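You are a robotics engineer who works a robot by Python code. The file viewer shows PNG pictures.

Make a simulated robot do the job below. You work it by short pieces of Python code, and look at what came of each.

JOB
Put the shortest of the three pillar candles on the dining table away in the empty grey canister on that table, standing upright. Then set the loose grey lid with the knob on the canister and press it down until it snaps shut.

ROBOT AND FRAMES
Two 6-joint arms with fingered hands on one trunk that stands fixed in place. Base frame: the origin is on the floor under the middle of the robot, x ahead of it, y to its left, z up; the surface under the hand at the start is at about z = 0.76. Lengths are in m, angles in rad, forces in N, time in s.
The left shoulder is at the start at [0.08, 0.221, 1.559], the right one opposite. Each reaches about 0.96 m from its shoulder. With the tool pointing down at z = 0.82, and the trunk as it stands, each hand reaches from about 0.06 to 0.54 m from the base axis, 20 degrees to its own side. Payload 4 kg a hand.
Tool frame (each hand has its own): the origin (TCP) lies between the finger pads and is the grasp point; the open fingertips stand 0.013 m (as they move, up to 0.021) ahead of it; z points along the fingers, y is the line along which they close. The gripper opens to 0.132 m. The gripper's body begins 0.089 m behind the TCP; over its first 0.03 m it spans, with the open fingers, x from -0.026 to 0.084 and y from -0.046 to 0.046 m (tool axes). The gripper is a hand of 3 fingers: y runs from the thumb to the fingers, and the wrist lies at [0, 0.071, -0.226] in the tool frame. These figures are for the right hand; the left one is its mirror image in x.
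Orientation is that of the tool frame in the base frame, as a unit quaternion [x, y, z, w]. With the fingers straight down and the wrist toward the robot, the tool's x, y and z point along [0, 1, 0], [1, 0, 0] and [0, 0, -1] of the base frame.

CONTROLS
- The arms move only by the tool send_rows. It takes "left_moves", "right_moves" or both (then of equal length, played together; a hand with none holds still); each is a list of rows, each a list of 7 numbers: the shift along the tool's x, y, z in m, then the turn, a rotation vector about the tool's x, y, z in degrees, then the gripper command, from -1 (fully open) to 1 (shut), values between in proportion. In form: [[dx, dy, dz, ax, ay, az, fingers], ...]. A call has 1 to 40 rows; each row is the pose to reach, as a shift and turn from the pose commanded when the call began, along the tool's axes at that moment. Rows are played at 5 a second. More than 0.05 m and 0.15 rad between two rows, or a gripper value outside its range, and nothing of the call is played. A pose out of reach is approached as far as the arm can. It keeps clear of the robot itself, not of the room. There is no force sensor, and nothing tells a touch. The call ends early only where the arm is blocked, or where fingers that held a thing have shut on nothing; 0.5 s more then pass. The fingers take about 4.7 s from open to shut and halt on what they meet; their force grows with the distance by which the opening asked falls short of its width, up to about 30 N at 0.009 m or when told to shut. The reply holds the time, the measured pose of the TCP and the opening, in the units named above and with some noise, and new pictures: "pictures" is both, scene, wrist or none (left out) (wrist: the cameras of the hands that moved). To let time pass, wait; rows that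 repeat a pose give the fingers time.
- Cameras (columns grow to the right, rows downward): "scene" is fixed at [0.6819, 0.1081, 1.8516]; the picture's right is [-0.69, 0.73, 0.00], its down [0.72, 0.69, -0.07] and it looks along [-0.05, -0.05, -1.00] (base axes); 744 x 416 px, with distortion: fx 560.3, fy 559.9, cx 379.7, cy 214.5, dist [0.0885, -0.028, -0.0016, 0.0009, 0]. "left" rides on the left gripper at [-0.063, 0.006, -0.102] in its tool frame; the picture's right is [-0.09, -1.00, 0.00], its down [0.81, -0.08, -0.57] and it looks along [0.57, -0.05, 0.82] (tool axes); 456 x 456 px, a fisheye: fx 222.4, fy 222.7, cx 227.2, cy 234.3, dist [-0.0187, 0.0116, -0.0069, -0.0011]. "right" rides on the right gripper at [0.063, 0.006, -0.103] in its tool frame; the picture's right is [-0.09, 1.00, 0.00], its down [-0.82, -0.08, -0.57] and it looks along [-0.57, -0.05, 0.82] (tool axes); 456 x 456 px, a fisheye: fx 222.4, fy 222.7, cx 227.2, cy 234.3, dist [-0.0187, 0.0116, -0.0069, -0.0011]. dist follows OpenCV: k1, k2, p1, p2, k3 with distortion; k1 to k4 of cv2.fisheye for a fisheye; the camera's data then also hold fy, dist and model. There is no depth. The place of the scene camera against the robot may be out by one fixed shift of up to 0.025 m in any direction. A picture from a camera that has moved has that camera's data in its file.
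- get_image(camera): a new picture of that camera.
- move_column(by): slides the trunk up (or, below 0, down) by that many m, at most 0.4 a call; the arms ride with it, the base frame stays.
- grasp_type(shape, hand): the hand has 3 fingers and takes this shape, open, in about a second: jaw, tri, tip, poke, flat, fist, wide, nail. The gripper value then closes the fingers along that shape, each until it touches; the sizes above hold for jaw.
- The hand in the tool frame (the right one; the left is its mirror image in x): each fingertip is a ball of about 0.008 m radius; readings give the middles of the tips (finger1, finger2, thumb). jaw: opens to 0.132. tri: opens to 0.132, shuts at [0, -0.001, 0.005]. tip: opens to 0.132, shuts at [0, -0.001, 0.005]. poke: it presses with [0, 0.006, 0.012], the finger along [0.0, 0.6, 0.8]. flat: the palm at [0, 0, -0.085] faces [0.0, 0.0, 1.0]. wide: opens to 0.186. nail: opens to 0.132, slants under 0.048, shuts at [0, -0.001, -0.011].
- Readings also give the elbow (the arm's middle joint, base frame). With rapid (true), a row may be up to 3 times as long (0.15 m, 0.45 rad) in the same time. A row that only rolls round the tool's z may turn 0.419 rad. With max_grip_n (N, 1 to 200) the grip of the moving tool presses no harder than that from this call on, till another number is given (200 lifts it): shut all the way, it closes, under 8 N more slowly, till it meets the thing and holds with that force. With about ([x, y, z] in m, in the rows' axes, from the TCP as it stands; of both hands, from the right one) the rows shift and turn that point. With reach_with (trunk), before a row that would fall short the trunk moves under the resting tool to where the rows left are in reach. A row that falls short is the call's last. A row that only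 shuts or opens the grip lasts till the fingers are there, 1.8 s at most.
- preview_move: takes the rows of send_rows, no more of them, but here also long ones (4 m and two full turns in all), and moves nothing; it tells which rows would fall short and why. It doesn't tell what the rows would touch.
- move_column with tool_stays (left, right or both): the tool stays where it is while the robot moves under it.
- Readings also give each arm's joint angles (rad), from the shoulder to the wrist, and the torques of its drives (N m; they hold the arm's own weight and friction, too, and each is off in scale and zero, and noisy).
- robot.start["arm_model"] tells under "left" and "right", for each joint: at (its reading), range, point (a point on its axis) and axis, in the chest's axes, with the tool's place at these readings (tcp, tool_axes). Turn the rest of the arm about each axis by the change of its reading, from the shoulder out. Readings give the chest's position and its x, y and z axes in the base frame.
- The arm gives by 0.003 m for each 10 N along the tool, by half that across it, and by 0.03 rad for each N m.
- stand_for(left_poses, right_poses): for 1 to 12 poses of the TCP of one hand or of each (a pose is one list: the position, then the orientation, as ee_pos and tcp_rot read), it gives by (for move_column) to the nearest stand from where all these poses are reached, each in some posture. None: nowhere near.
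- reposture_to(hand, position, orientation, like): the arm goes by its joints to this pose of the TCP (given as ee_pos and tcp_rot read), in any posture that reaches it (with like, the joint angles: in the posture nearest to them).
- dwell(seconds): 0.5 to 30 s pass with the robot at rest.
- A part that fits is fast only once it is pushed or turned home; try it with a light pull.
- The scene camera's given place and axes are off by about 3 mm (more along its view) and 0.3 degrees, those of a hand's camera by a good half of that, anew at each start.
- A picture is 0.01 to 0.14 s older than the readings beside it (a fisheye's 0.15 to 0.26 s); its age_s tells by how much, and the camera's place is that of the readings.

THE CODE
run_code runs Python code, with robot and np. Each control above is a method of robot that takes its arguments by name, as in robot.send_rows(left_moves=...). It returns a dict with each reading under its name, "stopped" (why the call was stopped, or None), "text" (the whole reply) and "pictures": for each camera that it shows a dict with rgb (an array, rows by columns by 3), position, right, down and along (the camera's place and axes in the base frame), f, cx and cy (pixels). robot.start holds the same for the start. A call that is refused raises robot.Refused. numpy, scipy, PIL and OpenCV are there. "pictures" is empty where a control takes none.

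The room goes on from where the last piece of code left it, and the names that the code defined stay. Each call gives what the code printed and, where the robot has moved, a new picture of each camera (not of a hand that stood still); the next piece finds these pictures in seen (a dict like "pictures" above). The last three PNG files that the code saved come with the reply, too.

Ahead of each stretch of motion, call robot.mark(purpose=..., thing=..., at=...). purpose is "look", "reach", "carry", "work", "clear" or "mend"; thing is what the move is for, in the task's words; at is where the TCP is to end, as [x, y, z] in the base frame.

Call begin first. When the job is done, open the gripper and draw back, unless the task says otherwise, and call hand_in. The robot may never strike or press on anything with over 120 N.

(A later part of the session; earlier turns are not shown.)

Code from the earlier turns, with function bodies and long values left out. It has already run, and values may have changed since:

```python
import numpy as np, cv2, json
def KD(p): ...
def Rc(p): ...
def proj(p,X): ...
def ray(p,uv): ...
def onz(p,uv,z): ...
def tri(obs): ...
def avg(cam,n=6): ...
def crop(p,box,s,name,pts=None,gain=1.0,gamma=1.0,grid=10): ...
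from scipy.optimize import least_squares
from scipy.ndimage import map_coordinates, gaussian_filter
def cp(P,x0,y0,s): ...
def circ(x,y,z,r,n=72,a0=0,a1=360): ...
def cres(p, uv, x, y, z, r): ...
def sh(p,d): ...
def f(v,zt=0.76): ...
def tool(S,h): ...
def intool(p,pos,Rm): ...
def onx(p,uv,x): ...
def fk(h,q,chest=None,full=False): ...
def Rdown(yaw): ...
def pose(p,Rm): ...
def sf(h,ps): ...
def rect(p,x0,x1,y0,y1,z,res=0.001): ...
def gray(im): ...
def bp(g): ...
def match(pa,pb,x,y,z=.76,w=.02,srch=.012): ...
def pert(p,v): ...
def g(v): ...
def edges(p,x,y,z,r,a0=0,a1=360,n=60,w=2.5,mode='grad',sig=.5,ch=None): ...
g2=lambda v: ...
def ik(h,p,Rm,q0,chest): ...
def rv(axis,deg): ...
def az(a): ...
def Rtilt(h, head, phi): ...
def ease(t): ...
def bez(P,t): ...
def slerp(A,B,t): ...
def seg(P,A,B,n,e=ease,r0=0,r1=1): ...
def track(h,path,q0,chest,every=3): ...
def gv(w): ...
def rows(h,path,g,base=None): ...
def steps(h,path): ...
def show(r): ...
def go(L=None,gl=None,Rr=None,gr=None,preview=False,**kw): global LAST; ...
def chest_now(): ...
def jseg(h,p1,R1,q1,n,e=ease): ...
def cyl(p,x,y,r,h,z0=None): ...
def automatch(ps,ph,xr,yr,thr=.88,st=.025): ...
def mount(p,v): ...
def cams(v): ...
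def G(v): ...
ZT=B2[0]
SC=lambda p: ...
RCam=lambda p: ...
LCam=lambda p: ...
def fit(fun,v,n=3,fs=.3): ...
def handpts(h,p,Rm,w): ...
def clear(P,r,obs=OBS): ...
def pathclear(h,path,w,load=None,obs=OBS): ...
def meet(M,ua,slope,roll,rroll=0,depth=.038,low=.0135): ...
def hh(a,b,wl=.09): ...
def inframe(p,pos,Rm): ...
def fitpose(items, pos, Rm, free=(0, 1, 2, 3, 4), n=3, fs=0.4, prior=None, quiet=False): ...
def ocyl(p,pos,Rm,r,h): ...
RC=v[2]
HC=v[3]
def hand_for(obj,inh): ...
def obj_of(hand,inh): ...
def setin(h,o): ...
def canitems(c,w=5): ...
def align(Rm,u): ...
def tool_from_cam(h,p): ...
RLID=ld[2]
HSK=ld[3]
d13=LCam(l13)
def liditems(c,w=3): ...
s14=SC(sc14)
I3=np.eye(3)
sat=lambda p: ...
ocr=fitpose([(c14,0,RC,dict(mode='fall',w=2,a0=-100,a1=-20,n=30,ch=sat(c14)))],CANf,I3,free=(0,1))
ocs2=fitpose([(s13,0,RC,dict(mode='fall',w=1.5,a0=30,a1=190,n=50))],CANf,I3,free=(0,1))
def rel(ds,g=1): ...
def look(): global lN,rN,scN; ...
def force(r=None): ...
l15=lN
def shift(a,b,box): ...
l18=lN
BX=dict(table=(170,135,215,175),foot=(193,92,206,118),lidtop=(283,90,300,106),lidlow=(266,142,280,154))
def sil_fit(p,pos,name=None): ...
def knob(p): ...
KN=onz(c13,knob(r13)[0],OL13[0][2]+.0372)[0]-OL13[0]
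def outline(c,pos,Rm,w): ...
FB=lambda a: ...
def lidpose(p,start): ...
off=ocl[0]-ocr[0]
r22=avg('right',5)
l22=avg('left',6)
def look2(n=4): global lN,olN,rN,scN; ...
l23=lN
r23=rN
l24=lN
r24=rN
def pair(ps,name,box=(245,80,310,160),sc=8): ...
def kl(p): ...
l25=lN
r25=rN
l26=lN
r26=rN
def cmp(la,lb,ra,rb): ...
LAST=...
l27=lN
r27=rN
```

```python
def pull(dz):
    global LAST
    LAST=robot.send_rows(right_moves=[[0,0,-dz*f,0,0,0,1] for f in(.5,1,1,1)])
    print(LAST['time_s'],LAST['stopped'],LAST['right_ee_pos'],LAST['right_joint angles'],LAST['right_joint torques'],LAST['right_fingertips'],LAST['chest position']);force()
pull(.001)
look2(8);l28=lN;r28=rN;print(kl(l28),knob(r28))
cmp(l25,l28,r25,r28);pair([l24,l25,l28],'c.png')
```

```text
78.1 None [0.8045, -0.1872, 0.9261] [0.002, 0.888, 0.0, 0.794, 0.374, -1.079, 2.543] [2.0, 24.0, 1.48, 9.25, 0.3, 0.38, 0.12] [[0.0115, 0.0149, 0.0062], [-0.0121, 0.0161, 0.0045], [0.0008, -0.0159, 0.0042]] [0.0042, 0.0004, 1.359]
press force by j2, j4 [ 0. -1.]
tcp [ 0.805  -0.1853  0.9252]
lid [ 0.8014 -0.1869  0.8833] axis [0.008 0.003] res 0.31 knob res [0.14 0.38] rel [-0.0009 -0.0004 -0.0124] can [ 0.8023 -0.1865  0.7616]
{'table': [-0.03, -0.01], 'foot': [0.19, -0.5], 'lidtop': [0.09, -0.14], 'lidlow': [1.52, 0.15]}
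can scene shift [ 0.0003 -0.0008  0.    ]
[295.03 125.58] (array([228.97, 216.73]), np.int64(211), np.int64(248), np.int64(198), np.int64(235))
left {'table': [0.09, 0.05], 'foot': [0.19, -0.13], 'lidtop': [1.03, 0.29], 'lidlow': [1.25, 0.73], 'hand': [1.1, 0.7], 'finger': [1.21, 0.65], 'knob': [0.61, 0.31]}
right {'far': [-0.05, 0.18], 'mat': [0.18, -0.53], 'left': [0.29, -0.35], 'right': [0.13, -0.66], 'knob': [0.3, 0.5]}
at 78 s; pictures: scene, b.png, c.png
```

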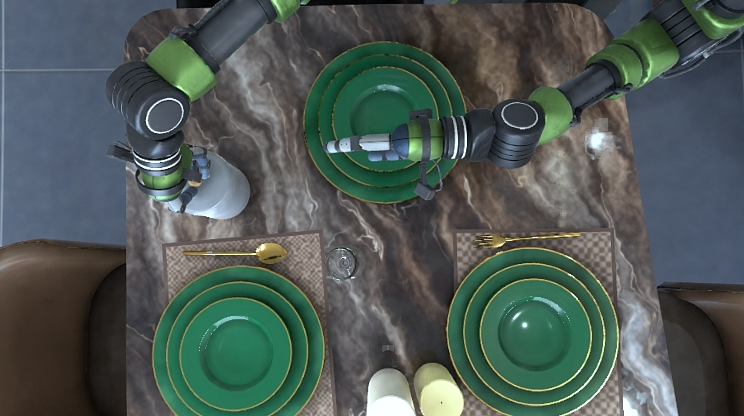

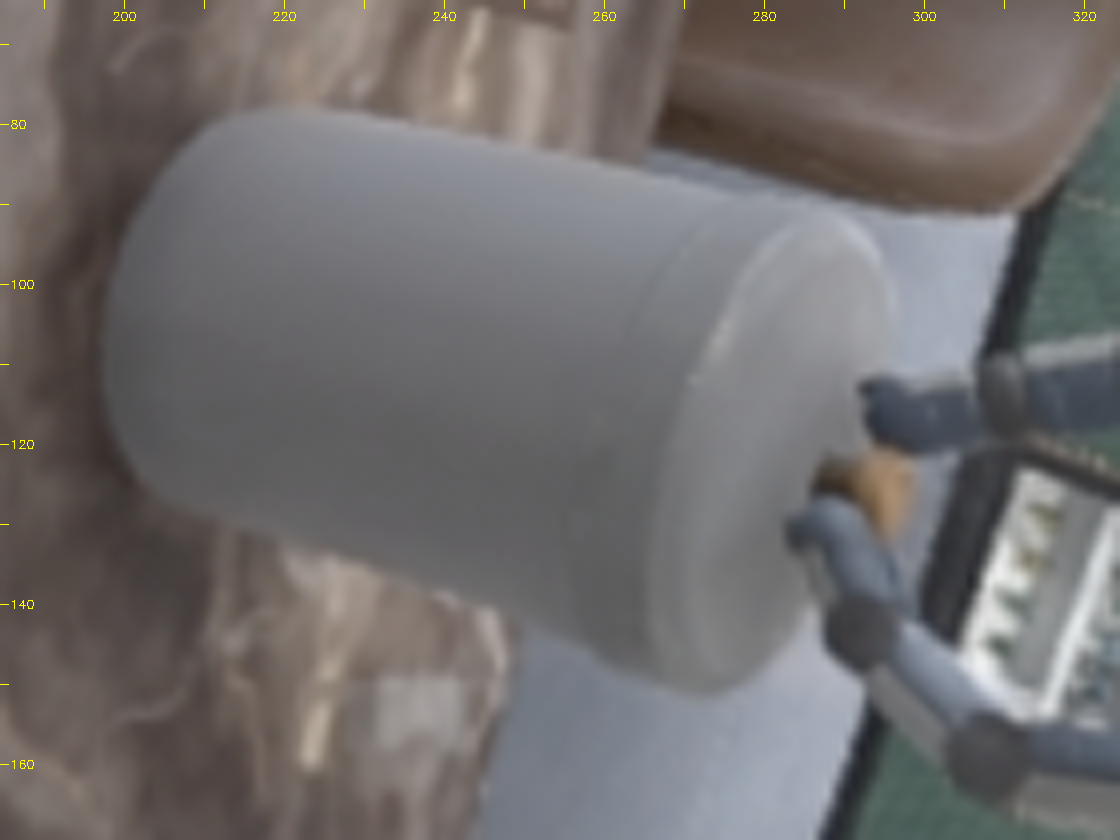

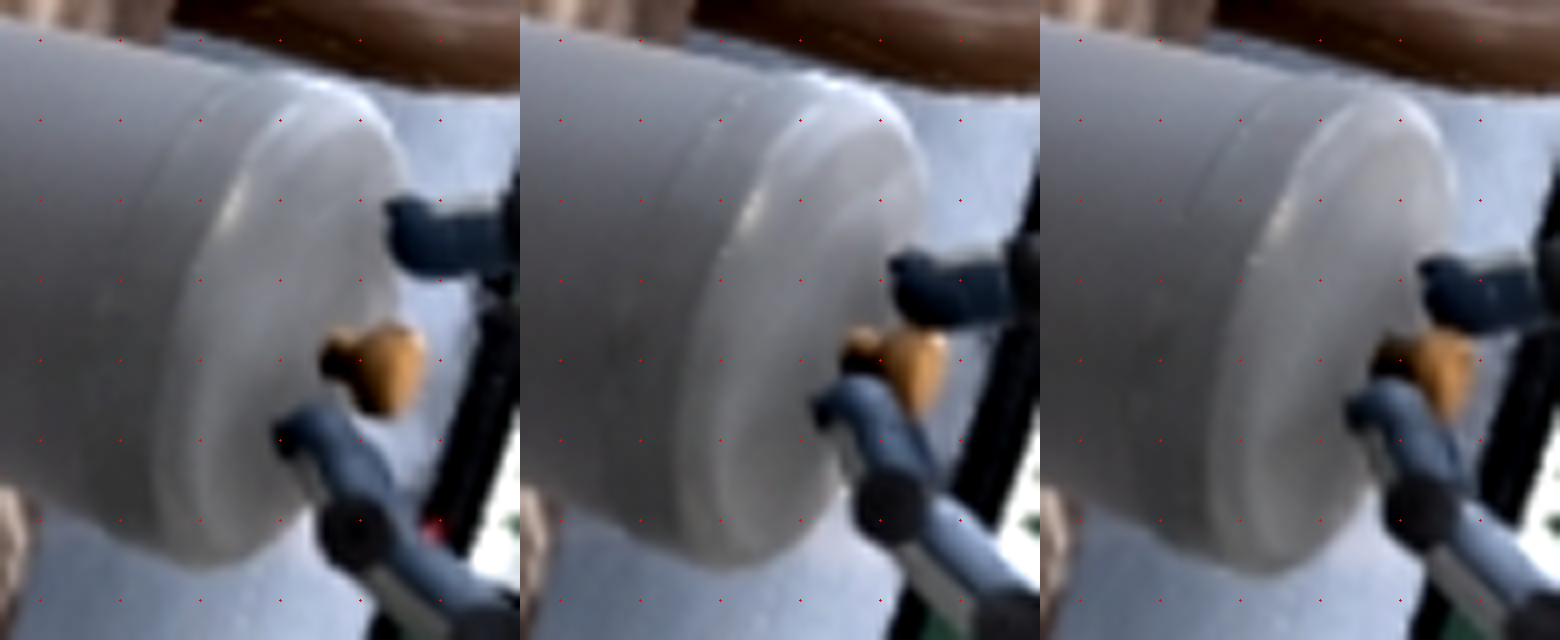

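```python
th=tool_from_cam('right',r28);INH=(th[1].T@(olN[0]-th[0]),th[1].T@olN[1]);Rt=th[1]
robot.mark(purpose='mend',thing='grey lid: not yet fast, lift it clear and set it on anew',at=[.804,-.186,.986])
zs=.062*ease(np.arange(1,7)/6)
LAST=robot.send_rows(right_moves=rel([(0,0,z) for z in zs]),max_grip_n=5);show(LAST);force()
r29=avg('right',6);l29=avg('left',8);sc29=avg('scene',4);th=tool_from_cam('right',r29)
ol29,k29=lidpose(r29,obj_of(th,INH))
dl=dict(d13);dl['rgb']=l29['rgb']
crop(l29,(250,80,350,180),10,'b.png',gamma=.7)
crop(l29,(250,80,350,180),10,'a.png',pts=[ocyl(dl,ol29[0]+off,ol29[1],RLID,HSK),ocyl(dl,k29+off,I3,RC,HC)],gamma=.7)
crop(sc29,(140,120,270,240),8,'c.png',pts=[ocyl(s14,*ol29,RLID,HSK),ocyl(s14,k29,I3,RC,HC)])
```

```text
t 79.8 stopped None chest [0.0042, 0.0004, 1.359]
left [0.5897, -0.0246, 0.9872] [-0.378, 0.804, -0.439, 0.134] w 0.0897 q [-0.237, -0.037, 0.0, 1.946, 1.155, -0.559, 2.21] tq [0.93, 7.5, -0.93, 7.47, 0.57, 0.83, 0.22] tips [[-0.0122, 0.0514, 0.0055], [0.0129, 0.0522, 0.005], [-0.0001, -0.054, 0.0042]]
right [0.8044, -0.1848, 0.9872] [0.866, -0.5, 0.001, -0.002] w 0.0135 q [0.0, 0.908, 0.0, 0.939, 0.347, -1.232, 2.609] tq [2.36, 24.59, 0.78, 9.18, 0.15, 0.33, 0.16] tips [[0.0117, 0.0153, 0.0051], [-0.0125, 0.0143, 0.0051], [0.0001, -0.0147, 0.0036]]
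press force by j2, j4 [-0.8 -0.8]
lid [ 0.8012 -0.187   0.9454] axis [0.004 0.014] res 0.28 knob res [0.11 0.28] rel [-0.001  -0.0005  0.0498] can [ 0.8022 -0.1865  0.7616]
at 80 s; pictures: scene, right, b.png, a.png, c.png
```

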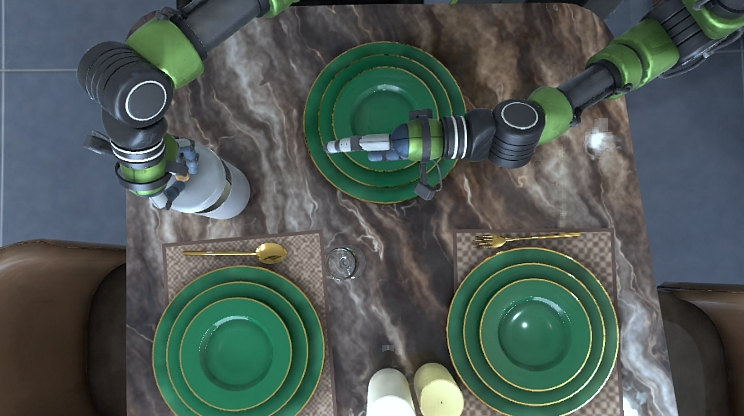

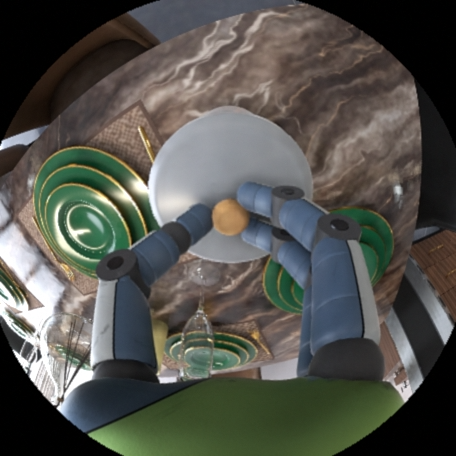

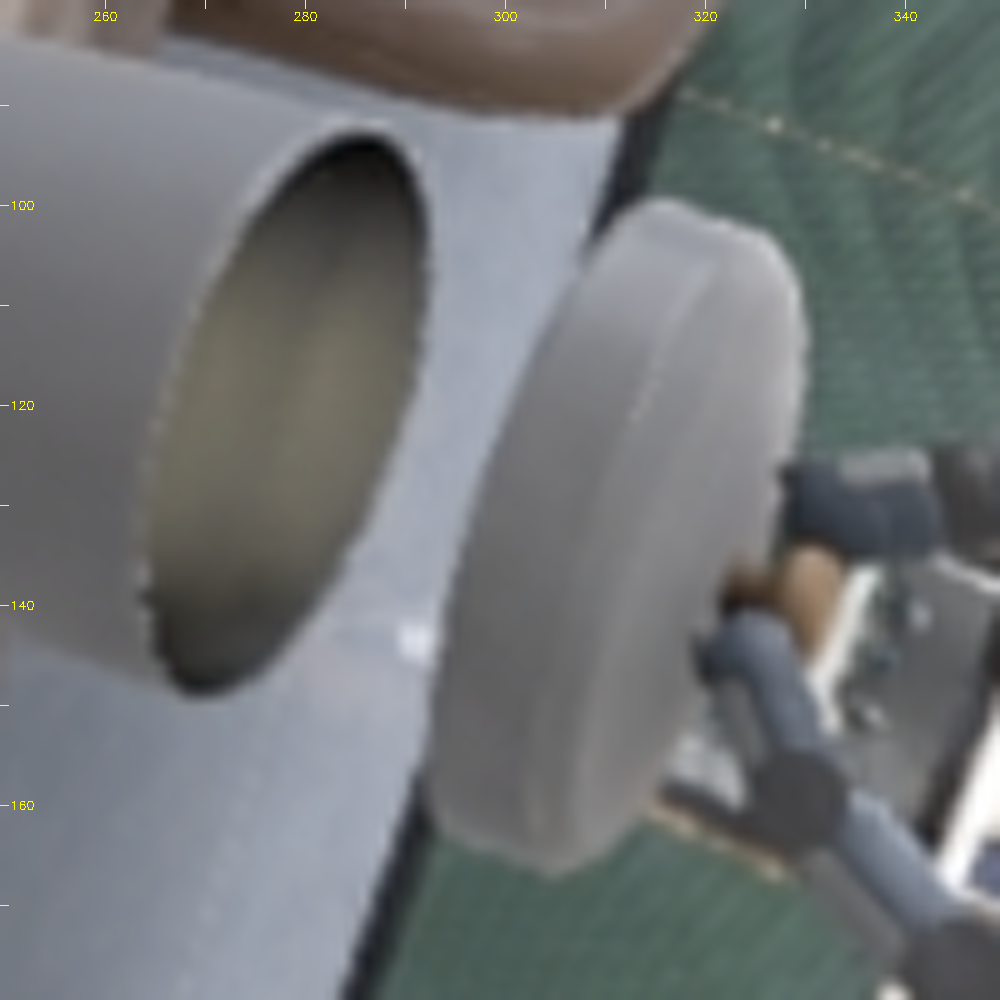

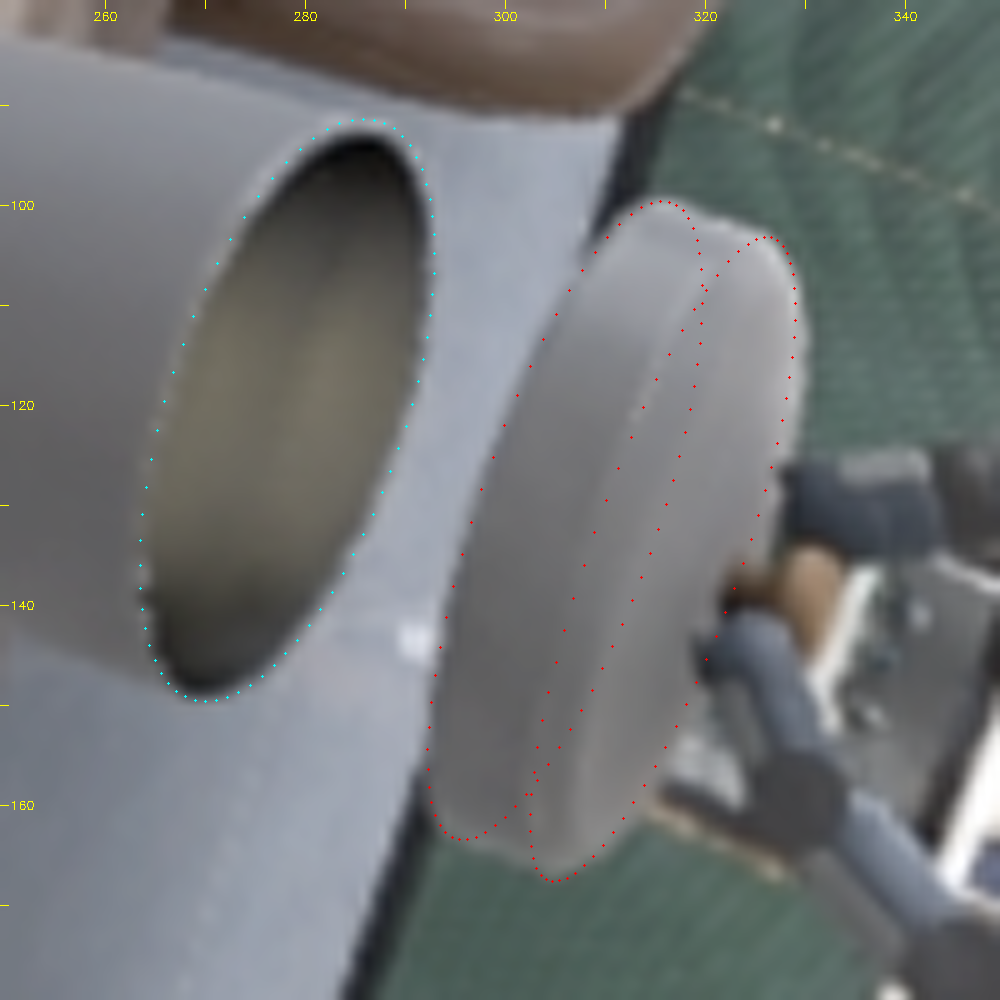

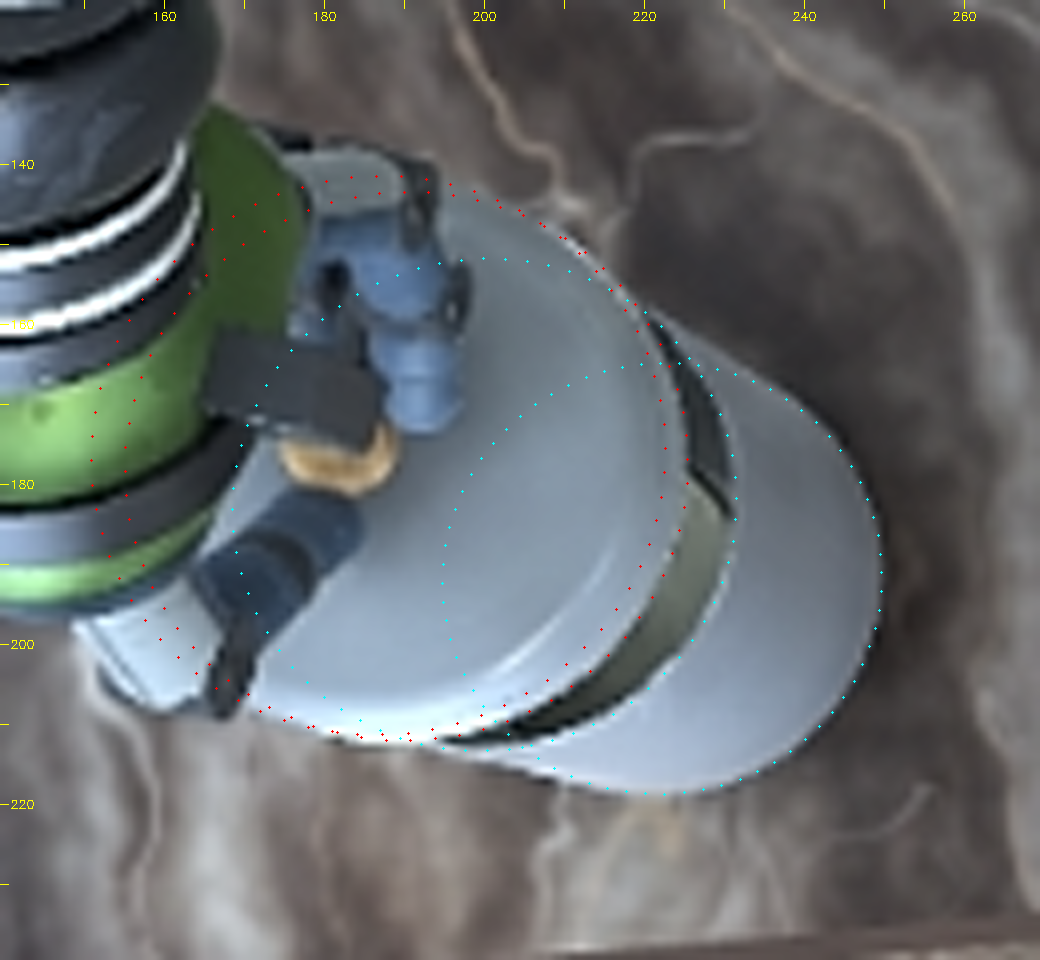

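```python
Rt=th[1]
robot.mark(purpose='mend',thing='grey lid: set it on centred and level again',at=[.805,-.186,.923])
zs=.064*ease(np.arange(1,11)/10)
rws=rel([(.0007*min(z/.03,1),.0005*min(z/.03,1),-z) for z in zs]);rws.append(rws[-1][:6]+[gv(.036)])
LAST=robot.send_rows(right_moves=rws);show(LAST);force()
look2(6);l30=lN;r30=rN;print(kl(l30))
assert olN[0][2]<ZT+HC-.011
robot.mark(purpose='work',thing='grey lid: press on its top until it snaps shut',at=[.805,-.186,.917])
PD=0
def press(zs):
    global LAST,PD
    LAST=robot.send_rows(right_moves=rel([(-z*.08,0,-z) for z in zs],gv(.036)));PD+=zs[-1]
    print('depth',round(PD,4),LAST['time_s'],LAST['stopped'],LAST['right_ee_pos'],LAST['right_joint angles'],LAST['right_joint torques'],LAST['right_fingertips'],LAST['chest position']);force()
press([.003,.008,.014,.021,.028,.034,.039,.042])
look2(4);l31=lN;r31=rN;print(kl(l31))
```

```text
t 83.0 stopped None chest [0.0041, 0.0004, 1.359]
left [0.5897, -0.0245, 0.9872] [-0.378, 0.804, -0.439, 0.134] w 0.0897 q [-0.237, -0.037, 0.0, 1.946, 1.155, -0.559, 2.208] tq [1.06, 7.77, -0.86, 7.58, 0.6, 0.82, 0.2] tips [[-0.0122, 0.0514, 0.0055], [0.0129, 0.0522, 0.005], [-0.0001, -0.054, 0.0042]]
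right [0.8042, -0.1843, 0.9243] [0.866, -0.5, 0.001, -0.002] w 0.0342 q [0.0, 0.89, 0.0, 0.787, 0.374, -1.073, 2.543] tq [2.85, 23.39, 1.46, 8.74, 0.18, 0.41, 0.11] tips [[0.0126, 0.0263, 0.006], [-0.0116, 0.0262, 0.0058], [0.0008, -0.0269, 0.0036]]
press force by j2, j4 [0.8 0.3]
tcp [ 0.8053 -0.1847  0.9238]
lid [ 0.8017 -0.1867  0.8823] axis [-0.002 -0.004] res 0.34 knob res [-0.01  0.5 ] rel [-0.0004  0.0006 -0.0134] can [ 0.8021 -0.1873  0.7616]
{'table': [-0.03, 0.0], 'foot': [0.12, -0.4], 'lidtop': [0.15, -0.45], 'lidlow': [0.83, -0.12]}
can scene shift [ 0.0003 -0.0008  0.    ]
[294.33 125.41]
depth 0.042 85.0 None [0.8055, -0.1851, 0.9203] [-0.003, 0.934, 0.0, 0.67, 0.377, -1.004, 2.517] [0.58, -12.45, 1.25, -13.55, -0.5, -0.85, 0.12] [[0.0122, 0.0267, 0.002], [-0.0121, 0.0264, 0.0018], [0.0006, -0.0254, 0.0026]] [-0.0075, 0.0016, 1.3606]
press force by j2, j4 [49.9 55.2]
tcp [ 0.805  -0.1842  0.9196]
lid [ 0.8011 -0.1864  0.8818] axis [-0.005 -0.006] res 0.31 knob res [-0.02  0.31] rel [-0.0008  0.0004 -0.0138] can [ 0.8019 -0.1868  0.7616]
{'table': [0.04, -1.84], 'foot': [0.13, -1.89], 'lidtop': [-1.42, -2.02], 'lidlow': [-0.34, -3.07]}
can scene shift [ 0.0004 -0.0008  0.    ]
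[292.98 123.26]
at 85 s; pictures: scene, right, left, b.png
```

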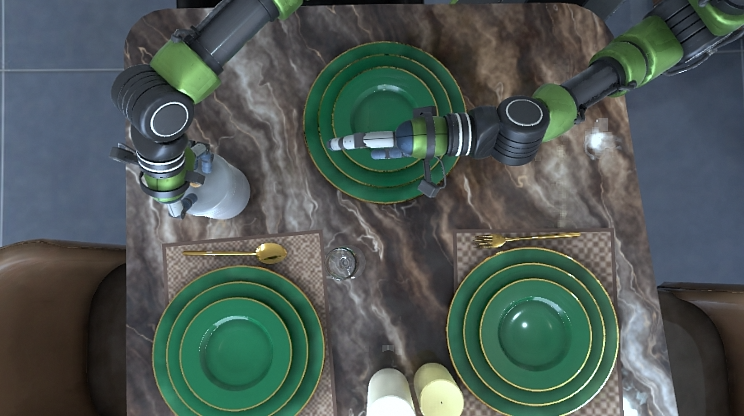

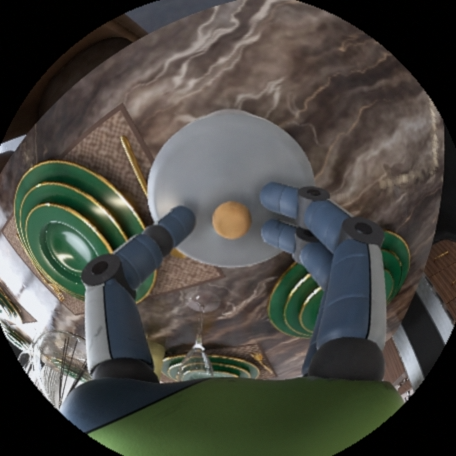

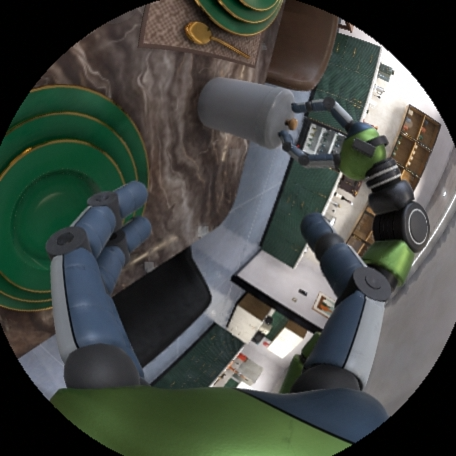

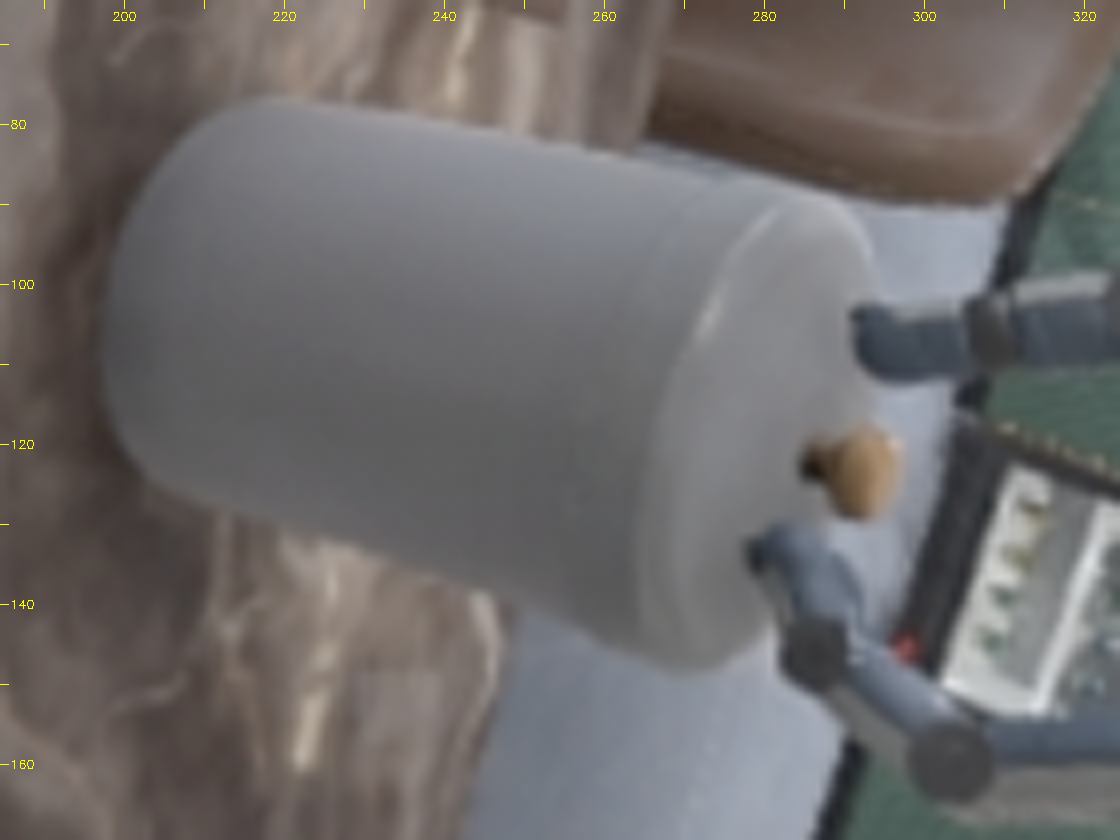

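```python
press([.003,.006,.009,.009])
look2(4);l32=lN;r32=rN;print(kl(l32))
if LAST['stopped'] is None and kl(l32)[0]>kl(l31)[0]-.8 and LAST['right_joint torques'][3]>-20:
    press([.003,.006,.008,.008])
    look2(4);l33=lN;r33=rN;print(kl(l33))
```

```text
depth 0.051 85.7 stopped in row 2 (right hand): the arm was blocked; the commanded pose is now the measured one [0.8142, -0.1843, 0.9221] [-0.005, 0.953, 0.0, 0.663, 0.368, -1.025, 2.531] [2.64, 15.14, 1.91, 4.05, -0.35, 1.47, -0.43] [[0.012, 0.0281, 0.0033], [-0.0119, 0.0297, 0.0039], [-0.0001, -0.0232, 0.002]] [0.0033, 0.0012, 1.3588]
press force by j2, j4 [12.1 11.9]
tcp [ 0.815  -0.1844  0.9223]
lid [ 0.804  -0.1849  0.8783] axis [-0.038 -0.056] res 0.54 knob res [9.85 0.05] rel [-0.0021 -0.0043 -0.0174] can [ 0.8061 -0.1806  0.7616]
{'table': [0.73, -0.81], 'foot': [1.08, -1.08], 'lidtop': [0.22, -0.93], 'lidlow': [1.28, -1.51]}
can scene shift [ 0.0056 -0.0013  0.    ]
[294.43 124.54]
at 86 s; pictures: scene, right, left, b.png
```

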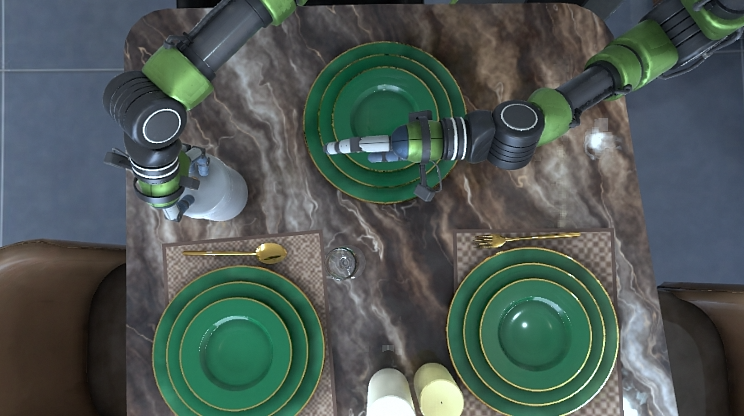

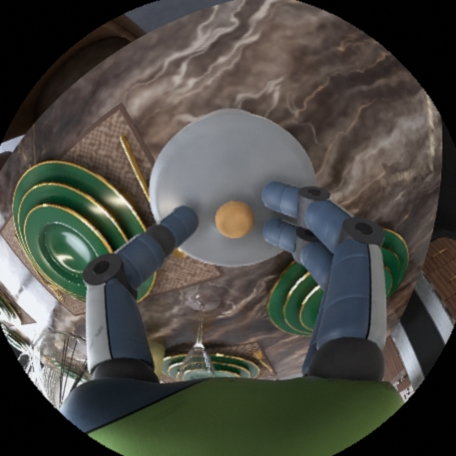

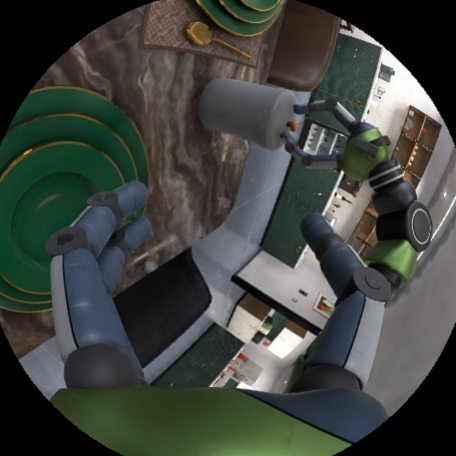

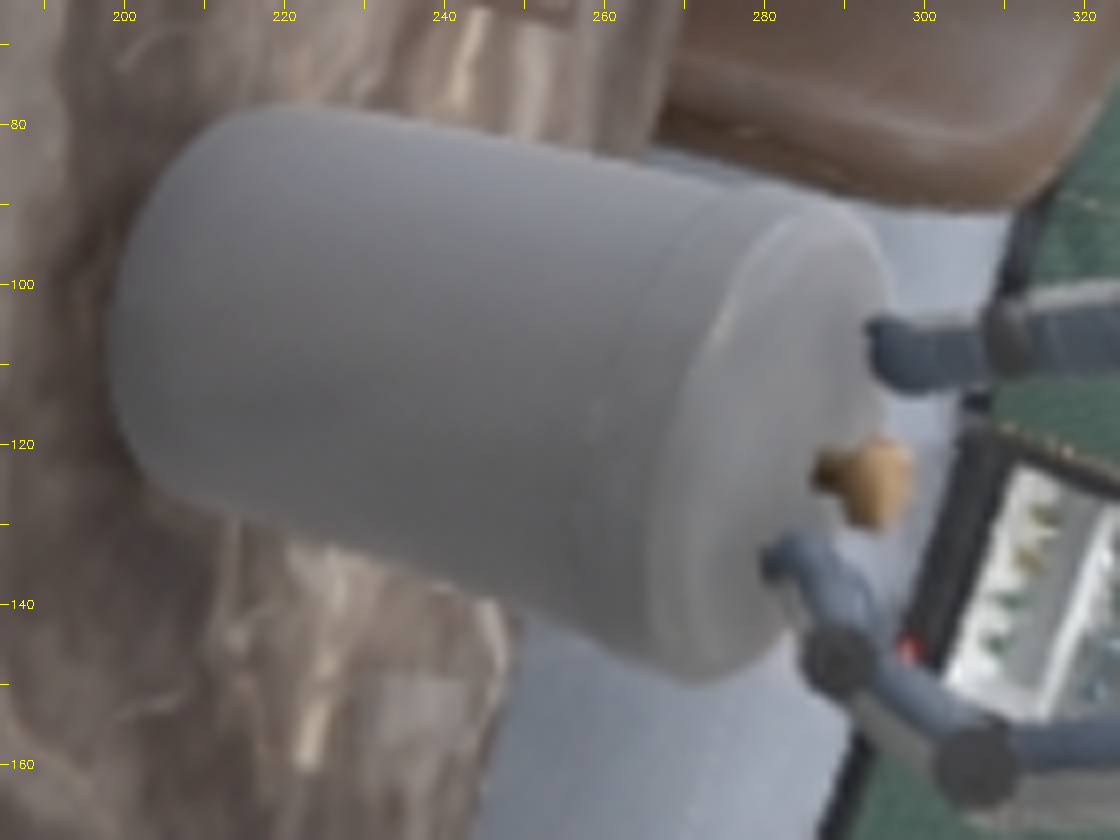

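```python
LAST=robot.dwell(seconds=1.0);show(LAST);force()
def look3(n=6,guess=None):
    global rN,lN,scN,olN,ocr,ocsN
    rN=avg('right',n);lN=avg('left',n);scN=avg('scene',3);th=tool_from_cam('right',rN);print('tcp',th[0].round(4))
    ocsN=fitpose([(SC(scN),0,RC,dict(mode='fall',w=3,a0=30,a1=190,n=50))],ocsN[0],I3,free=(0,1),quiet=True,n=4);print('can scene',ocsN[0].round(4))
    ocr=(ocsN[0],I3)
    kn=onz(RCam(rN),knob(rN)[0],.8812+.0372)[0]
    olN,k=lidpose(rN,(np.r_[kn[:2]-KN[:2],.8812],I3))
    print({nm:shift(l22,lN,b).tolist() for nm,b in BX.items()},kl(lN))
    crop(lN,(185,65,325,170),8,'b.png',gamma=.7)
ocsN=(ocs2[0]+[.007,-.001,0],I3)
look3();l33=lN;r33=rN
```

```text
t 86.7 stopped None chest [0.0003, 0.0007, 1.3597]
left [0.5909, -0.0235, 0.9865] [-0.377, 0.804, -0.44, 0.134] w 0.0897 q [-0.236, -0.033, 0.0, 1.941, 1.161, -0.559, 2.204] tq [0.94, 7.37, -0.92, 7.49, 0.66, 0.81, 0.18] tips [[-0.0122, 0.0514, 0.0055], [0.0129, 0.0522, 0.005], [-0.0001, -0.054, 0.0042]]
right [0.8122, -0.184, 0.9218] [0.865, -0.502, 0.003, 0.005] w 0.0379 q [-0.005, 0.941, 0.0, 0.679, 0.367, -1.021, 2.529] tq [2.99, 17.79, 1.03, 5.45, -0.23, 0.99, -0.15] tips [[0.0122, 0.0263, 0.0036], [-0.0116, 0.0264, 0.0035], [-0.0002, -0.024, 0.0032]]
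press force by j2, j4 [8.5 8.4]
tcp [ 0.8117 -0.1859  0.9206]
can scene [ 0.8074 -0.1871  0.7616]
lid [ 0.8068 -0.1879  0.8814] axis [-0.002 -0.009] res 0.34 knob res [-0.07  0.34] rel [-0.0007  0.0003 -0.0142] can [ 0.8075 -0.1881  0.7616]
{'table': [-0.06, -0.21], 'foot': [2.55, -3.71], 'lidtop': [1.43, -1.0], 'lidlow': [1.89, -2.58]} [294.81 123.08]
at 87 s; pictures: scene, b.png
```

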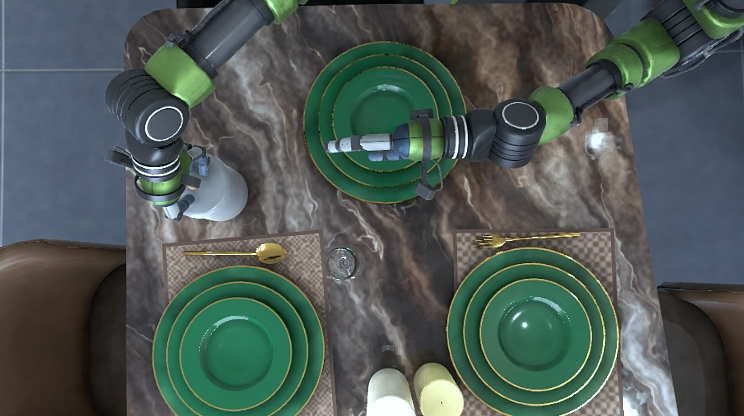

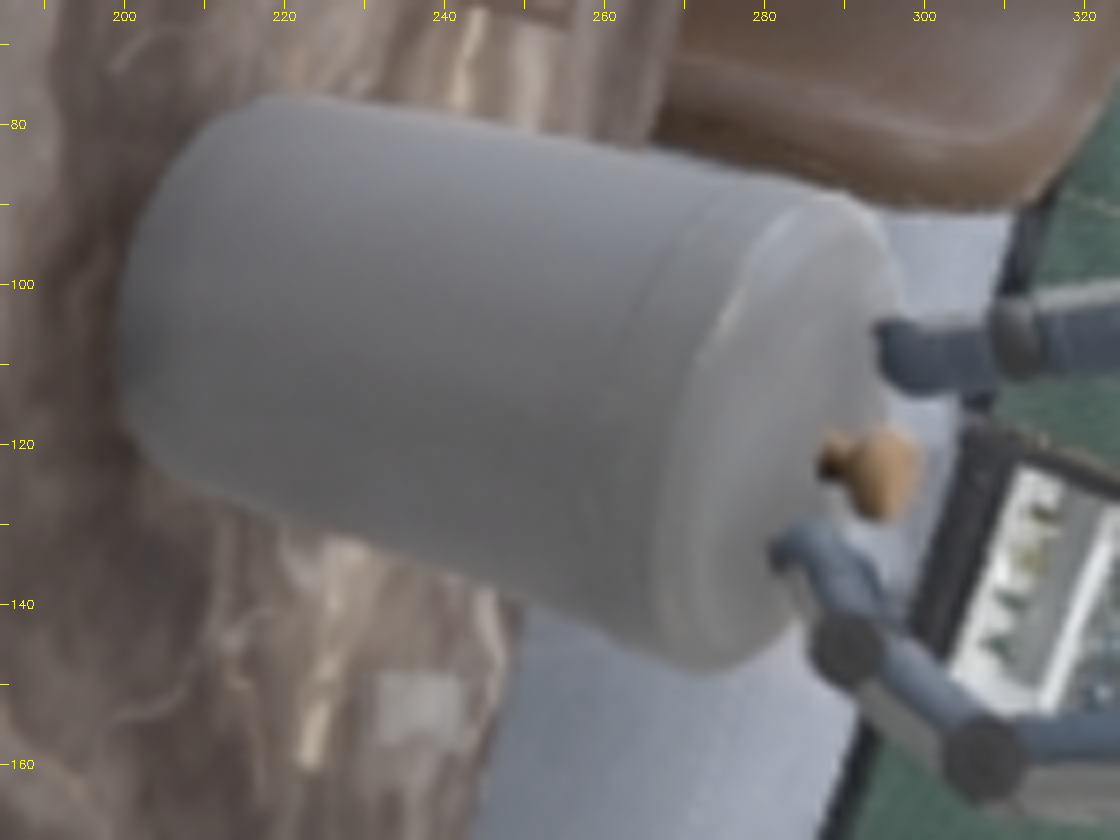

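```python
robot.mark(purpose='work',thing='grey lid: ease off and check that it stays home',at=[.810,-.186,.924])
Rt=tool_from_cam('right',rN)[1]
LAST=robot.send_rows(right_moves=rel([(-z*.2,0,z) for z in(.002,.005,.008,.0095,.0095)],gv(.036)));show(LAST);force()
look3(8);l34=lN;r34=rN;print(knob(r34),knob(r24),knob(r25),knob(r30))
```

```text
t 88.7 stopped None chest [0.0051, -0.0007, 1.3601]
left [0.591, -0.0227, 0.9858] [-0.377, 0.804, -0.439, 0.134] w 0.0897 q [-0.236, -0.038, 0.0, 1.944, 1.159, -0.559, 2.206] tq [0.92, 7.41, -0.9, 7.5, 0.67, 0.84, 0.21] tips [[-0.0122, 0.0514, 0.0055], [0.0129, 0.0522, 0.005], [-0.0001, -0.054, 0.0042]]
right [0.8084, -0.1866, 0.9227] [0.865, -0.502, 0.005, 0.003] w 0.0364 q [-0.003, 0.908, 0.0, 0.752, 0.365, -1.052, 2.538] tq [2.65, 23.15, 0.86, 9.19, 0.25, 0.39, 0.11] tips [[0.0114, 0.026, 0.0048], [-0.0126, 0.0248, 0.005], [-0.0005, -0.0274, 0.0038]]
press force by j2, j4 [ 1.2 -0.8]
tcp [ 0.8099 -0.1851  0.9229]
can scene [ 0.8074 -0.1871  0.7616]
lid [ 0.807  -0.1869  0.8819] axis [-0.006 -0.005] res 0.35 knob res [0.   0.35] rel [-0.0008  0.0004 -0.0138] can [ 0.8079 -0.1872  0.7616]
{'table': [0.18, 0.27], 'foot': [2.82, -3.06], 'lidtop': [1.25, -1.14], 'lidlow': [2.41, -2.03]} [295.43 123.88]
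(array([229.26, 216.78]), np.int64(210), np.int64(248), np.int64(198), np.int64(235)) (array([233.44, 217.45]), np.int64(214), np.int64(252), np.int64(199), np.int64(236)) (array([229.08, 216.34]), np.int64(211), np.int64(248), np.int64(198), np.int64(234)) (array([230.26, 216.23]), np.int64(211), np.int64(249), np.int64(197), np.int64(235))
at 89 s; pictures: scene, b.png
```

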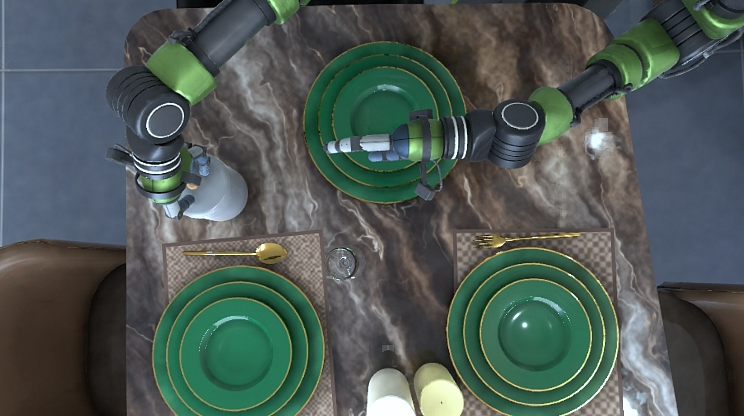

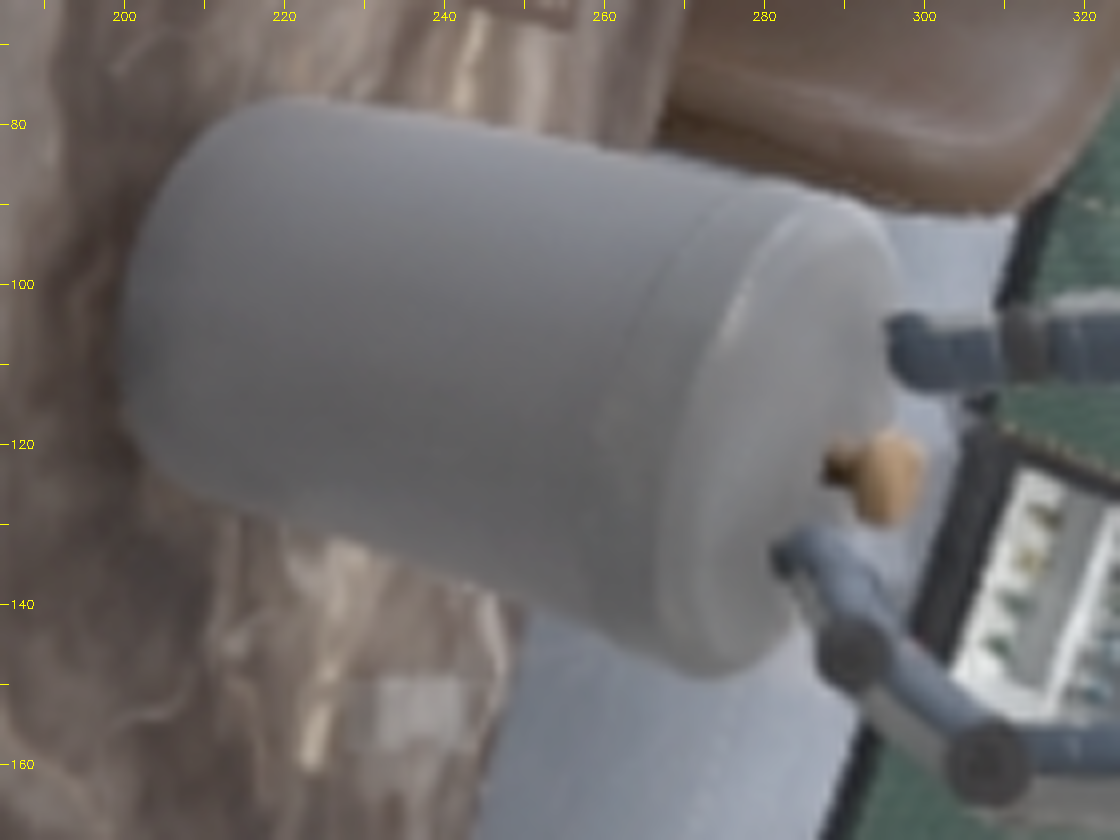

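```python
def register(ref,p,pts):
    # photometric pose refinement of p against ref on the table plane
    ga=bp(gray(ref['rgb']));gb=bp(gray(p['rgb']))
    ua=proj(ref,pts);A=map_coordinates(ga,[ua[:,1],ua[:,0]],order=1)
    def f(v):
        ub=proj(pert(p,v[:6]*.001),pts);return np.r_[map_coordinates(gb,[ub[:,1],ub[:,0]],order=1)*(1+v[6])-A,v[:6]*.7]
    def jac(v): return np.array([(f(v+e*.1)-f(v-e*.1))/.2 for e in np.eye(7)]).T
    oo=least_squares(f,np.zeros(7),jac=jac,loss='soft_l1',f_scale=1.)
    return pert(p,oo.x[:6]*.001),oo.x
def gridpts(p,boxes):
    uv=np.concatenate([np.mgrid[x0:x1:2,y0:y1:2].reshape(2,-1).T for x0,y0,x1,y1 in boxes]).astype(float);return onz(p,uv,ZT)
refR=RCam(r24);refL=LCam(l24)
ptsR=gridpts(refR,[(180,50,370,100),(325,100,415,180),(100,85,140,105),(170,275,255,290),(105,125,125,165)])
ptsL=gridpts(refL,[(135,80,190,170),(160,135,235,200),(165,200,205,235),(195,58,255,70)])
for nm,a,b in[('rest1',r22,l22),('36N',r23,l23),('unloaded',r24,l24),('gripped',r25,l25),('pull2mm',r27,l27),('pull3mm',r28,l28),('rest2',r30,l30),('52N',r31,l31),('8N',r33,l33),('now',r34,l34)]:
    ca,va=register(refR,RCam(a),ptsR);cb,vb=register(refL,LCam(b),ptsL)
    X,e=tri([(ca,knob(a)[0]),(cb,kl(b))])
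    o=fitpose(liditems(ca,4),np.r_[X[:2]-KN[:2],.881],I3,free=(0,1,2),n=4,quiet=True)
    print('%9s'%nm,'cam z %.4f'%ca['position'][2],'knob',X.round(4),np.round(e[0],4),'lid by outline',o[0].round(4))
```

```text
rest1 cam z 1.0266 knob [ 0.8012 -0.1885  0.9223] 0.0017 lid by outline [ 0.7998 -0.1878  0.8823]
      36N cam z 1.0227 knob [ 0.8029 -0.1879  0.9217] 0.0016 lid by outline [ 0.8012 -0.1876  0.8809]
 unloaded cam z 1.0246 knob [ 0.803  -0.1878  0.9218] 0.0016 lid by outline [ 0.8009 -0.1875  0.8811]
  gripped cam z 1.0265 knob [ 0.8033 -0.1874  0.9219] 0.0019 lid by outline [ 0.8007 -0.1876  0.8811]
  pull2mm cam z 1.0264 knob [ 0.8035 -0.1871  0.9217] 0.0022 lid by outline [ 0.8007 -0.1876  0.8811]
  pull3mm cam z 1.0281 knob [ 0.8036 -0.1878  0.9241] 0.0019 lid by outline [ 0.8006 -0.188   0.883 ]
    rest2 cam z 1.0268 knob [ 0.8031 -0.1873  0.9231] 0.0018 lid by outline [ 0.8008 -0.1872  0.8822]
      52N cam z 1.0238 knob [ 0.803  -0.1874  0.923 ] 0.0016 lid by outline [ 0.8009 -0.1871  0.8821]
       8N cam z 1.0252 knob [ 0.8083 -0.1874  0.9221] 0.0016 lid by outline [ 0.8063 -0.1875  0.8823]
      now cam z 1.0269 knob [ 0.8082 -0.1875  0.9225] 0.0015 lid by outline [ 0.8063 -0.1875  0.8822]
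at 89 s; pictures: none, as the robot has not moved
```

```python
def lidz_left(b,xy,ref=l24,refxy=(.8009,-.1875)):
    cb,_=register(refL,LCam(b),ptsL);out=[]
    def meas(c,xy):
        im=c['rgb'].astype(np.float32);ch=im[...,2]-im[...,0];res=[]
        for a0,a1 in((-50,10),(-130,-90)):
            E=edges(c,xy[0],xy[1],.8811+.019,.053,a0,a1,30,w=3,mode='rise',ch=ch,sig=.8)
            res.append(least_squares(lambda z:cres(c,E,xy[0],xy[1],z[0],.053),[.9],loss='cauchy',f_scale=.3,x_scale=.001).x[0])
        dd=ray(c,kl(c))[0];t=((np.array(xy)-c['position'][:2])@dd[:2])/(dd[:2]@dd[:2]);res.append((c['position']+t*dd)[2])
        E=edges(c,xy[0],xy[1],.8811+.0195,.055,130,200,30,w=2.5,mode='fall',sig=.7)
        res.append(least_squares(lambda z:cres(c,E,xy[0],xy[1],z[0],.055),[.9],loss='cauchy',f_scale=.3,x_scale=.001).x[0])
        return np.array(res)
    return ((meas(cb,xy)-meas(refL,refxy))*1000).round(1)
b0=np.array([.8006,-.1867])
for nm,b,sft in[('1st 7N',l15,(.0004,0)),('2nd 47N',l18,(.0006,-.0004)),('rest1',l22,(-.0003,-.0009)),('3rd 36N',l23,(.0003,-.0008)),('gripped',l25,(.0003,-.0008)),('pull2',l27,(.0003,-.0008)),('pull3',l28,(.0003,-.0008)),('rest2',l30,(.0003,-.0008)),('4th 52N',l31,(.0004,-.0008)),('8N',l33,(.0057,-.0012)),('now',l34,(.0057,-.0012))]:
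    print('%8s'%nm,lidz_left(b,b0+sft))
pair([l18,l23,l31],'a.png');pair([l24,l30,l34],'c.png')
```

```text
1st 7N [-1.   0.6  0.7  0.9]
 2nd 47N [-0.2 -0.   0.5 -0.2]
   rest1 [ 1.1 -0.7  0.5  0.4]
 3rd 36N [-2.6 -0.9 -0.1 -0.4]
 gripped [-4.8  0.6  0.1  0.2]
   pull2 [ 0.2  0.3 -0.   0.4]
   pull3 [1.5 2.1 2.4 2.5]
   rest2 [0.6 0.7 1.2 1.2]
 4th 52N [-3.8  0.5  1.1  1.3]
      8N [-2.6  1.2  0.1  1.1]
     now [0.9 0.6 0.5 1. ]
at 89 s; pictures: a.png, c.png
```

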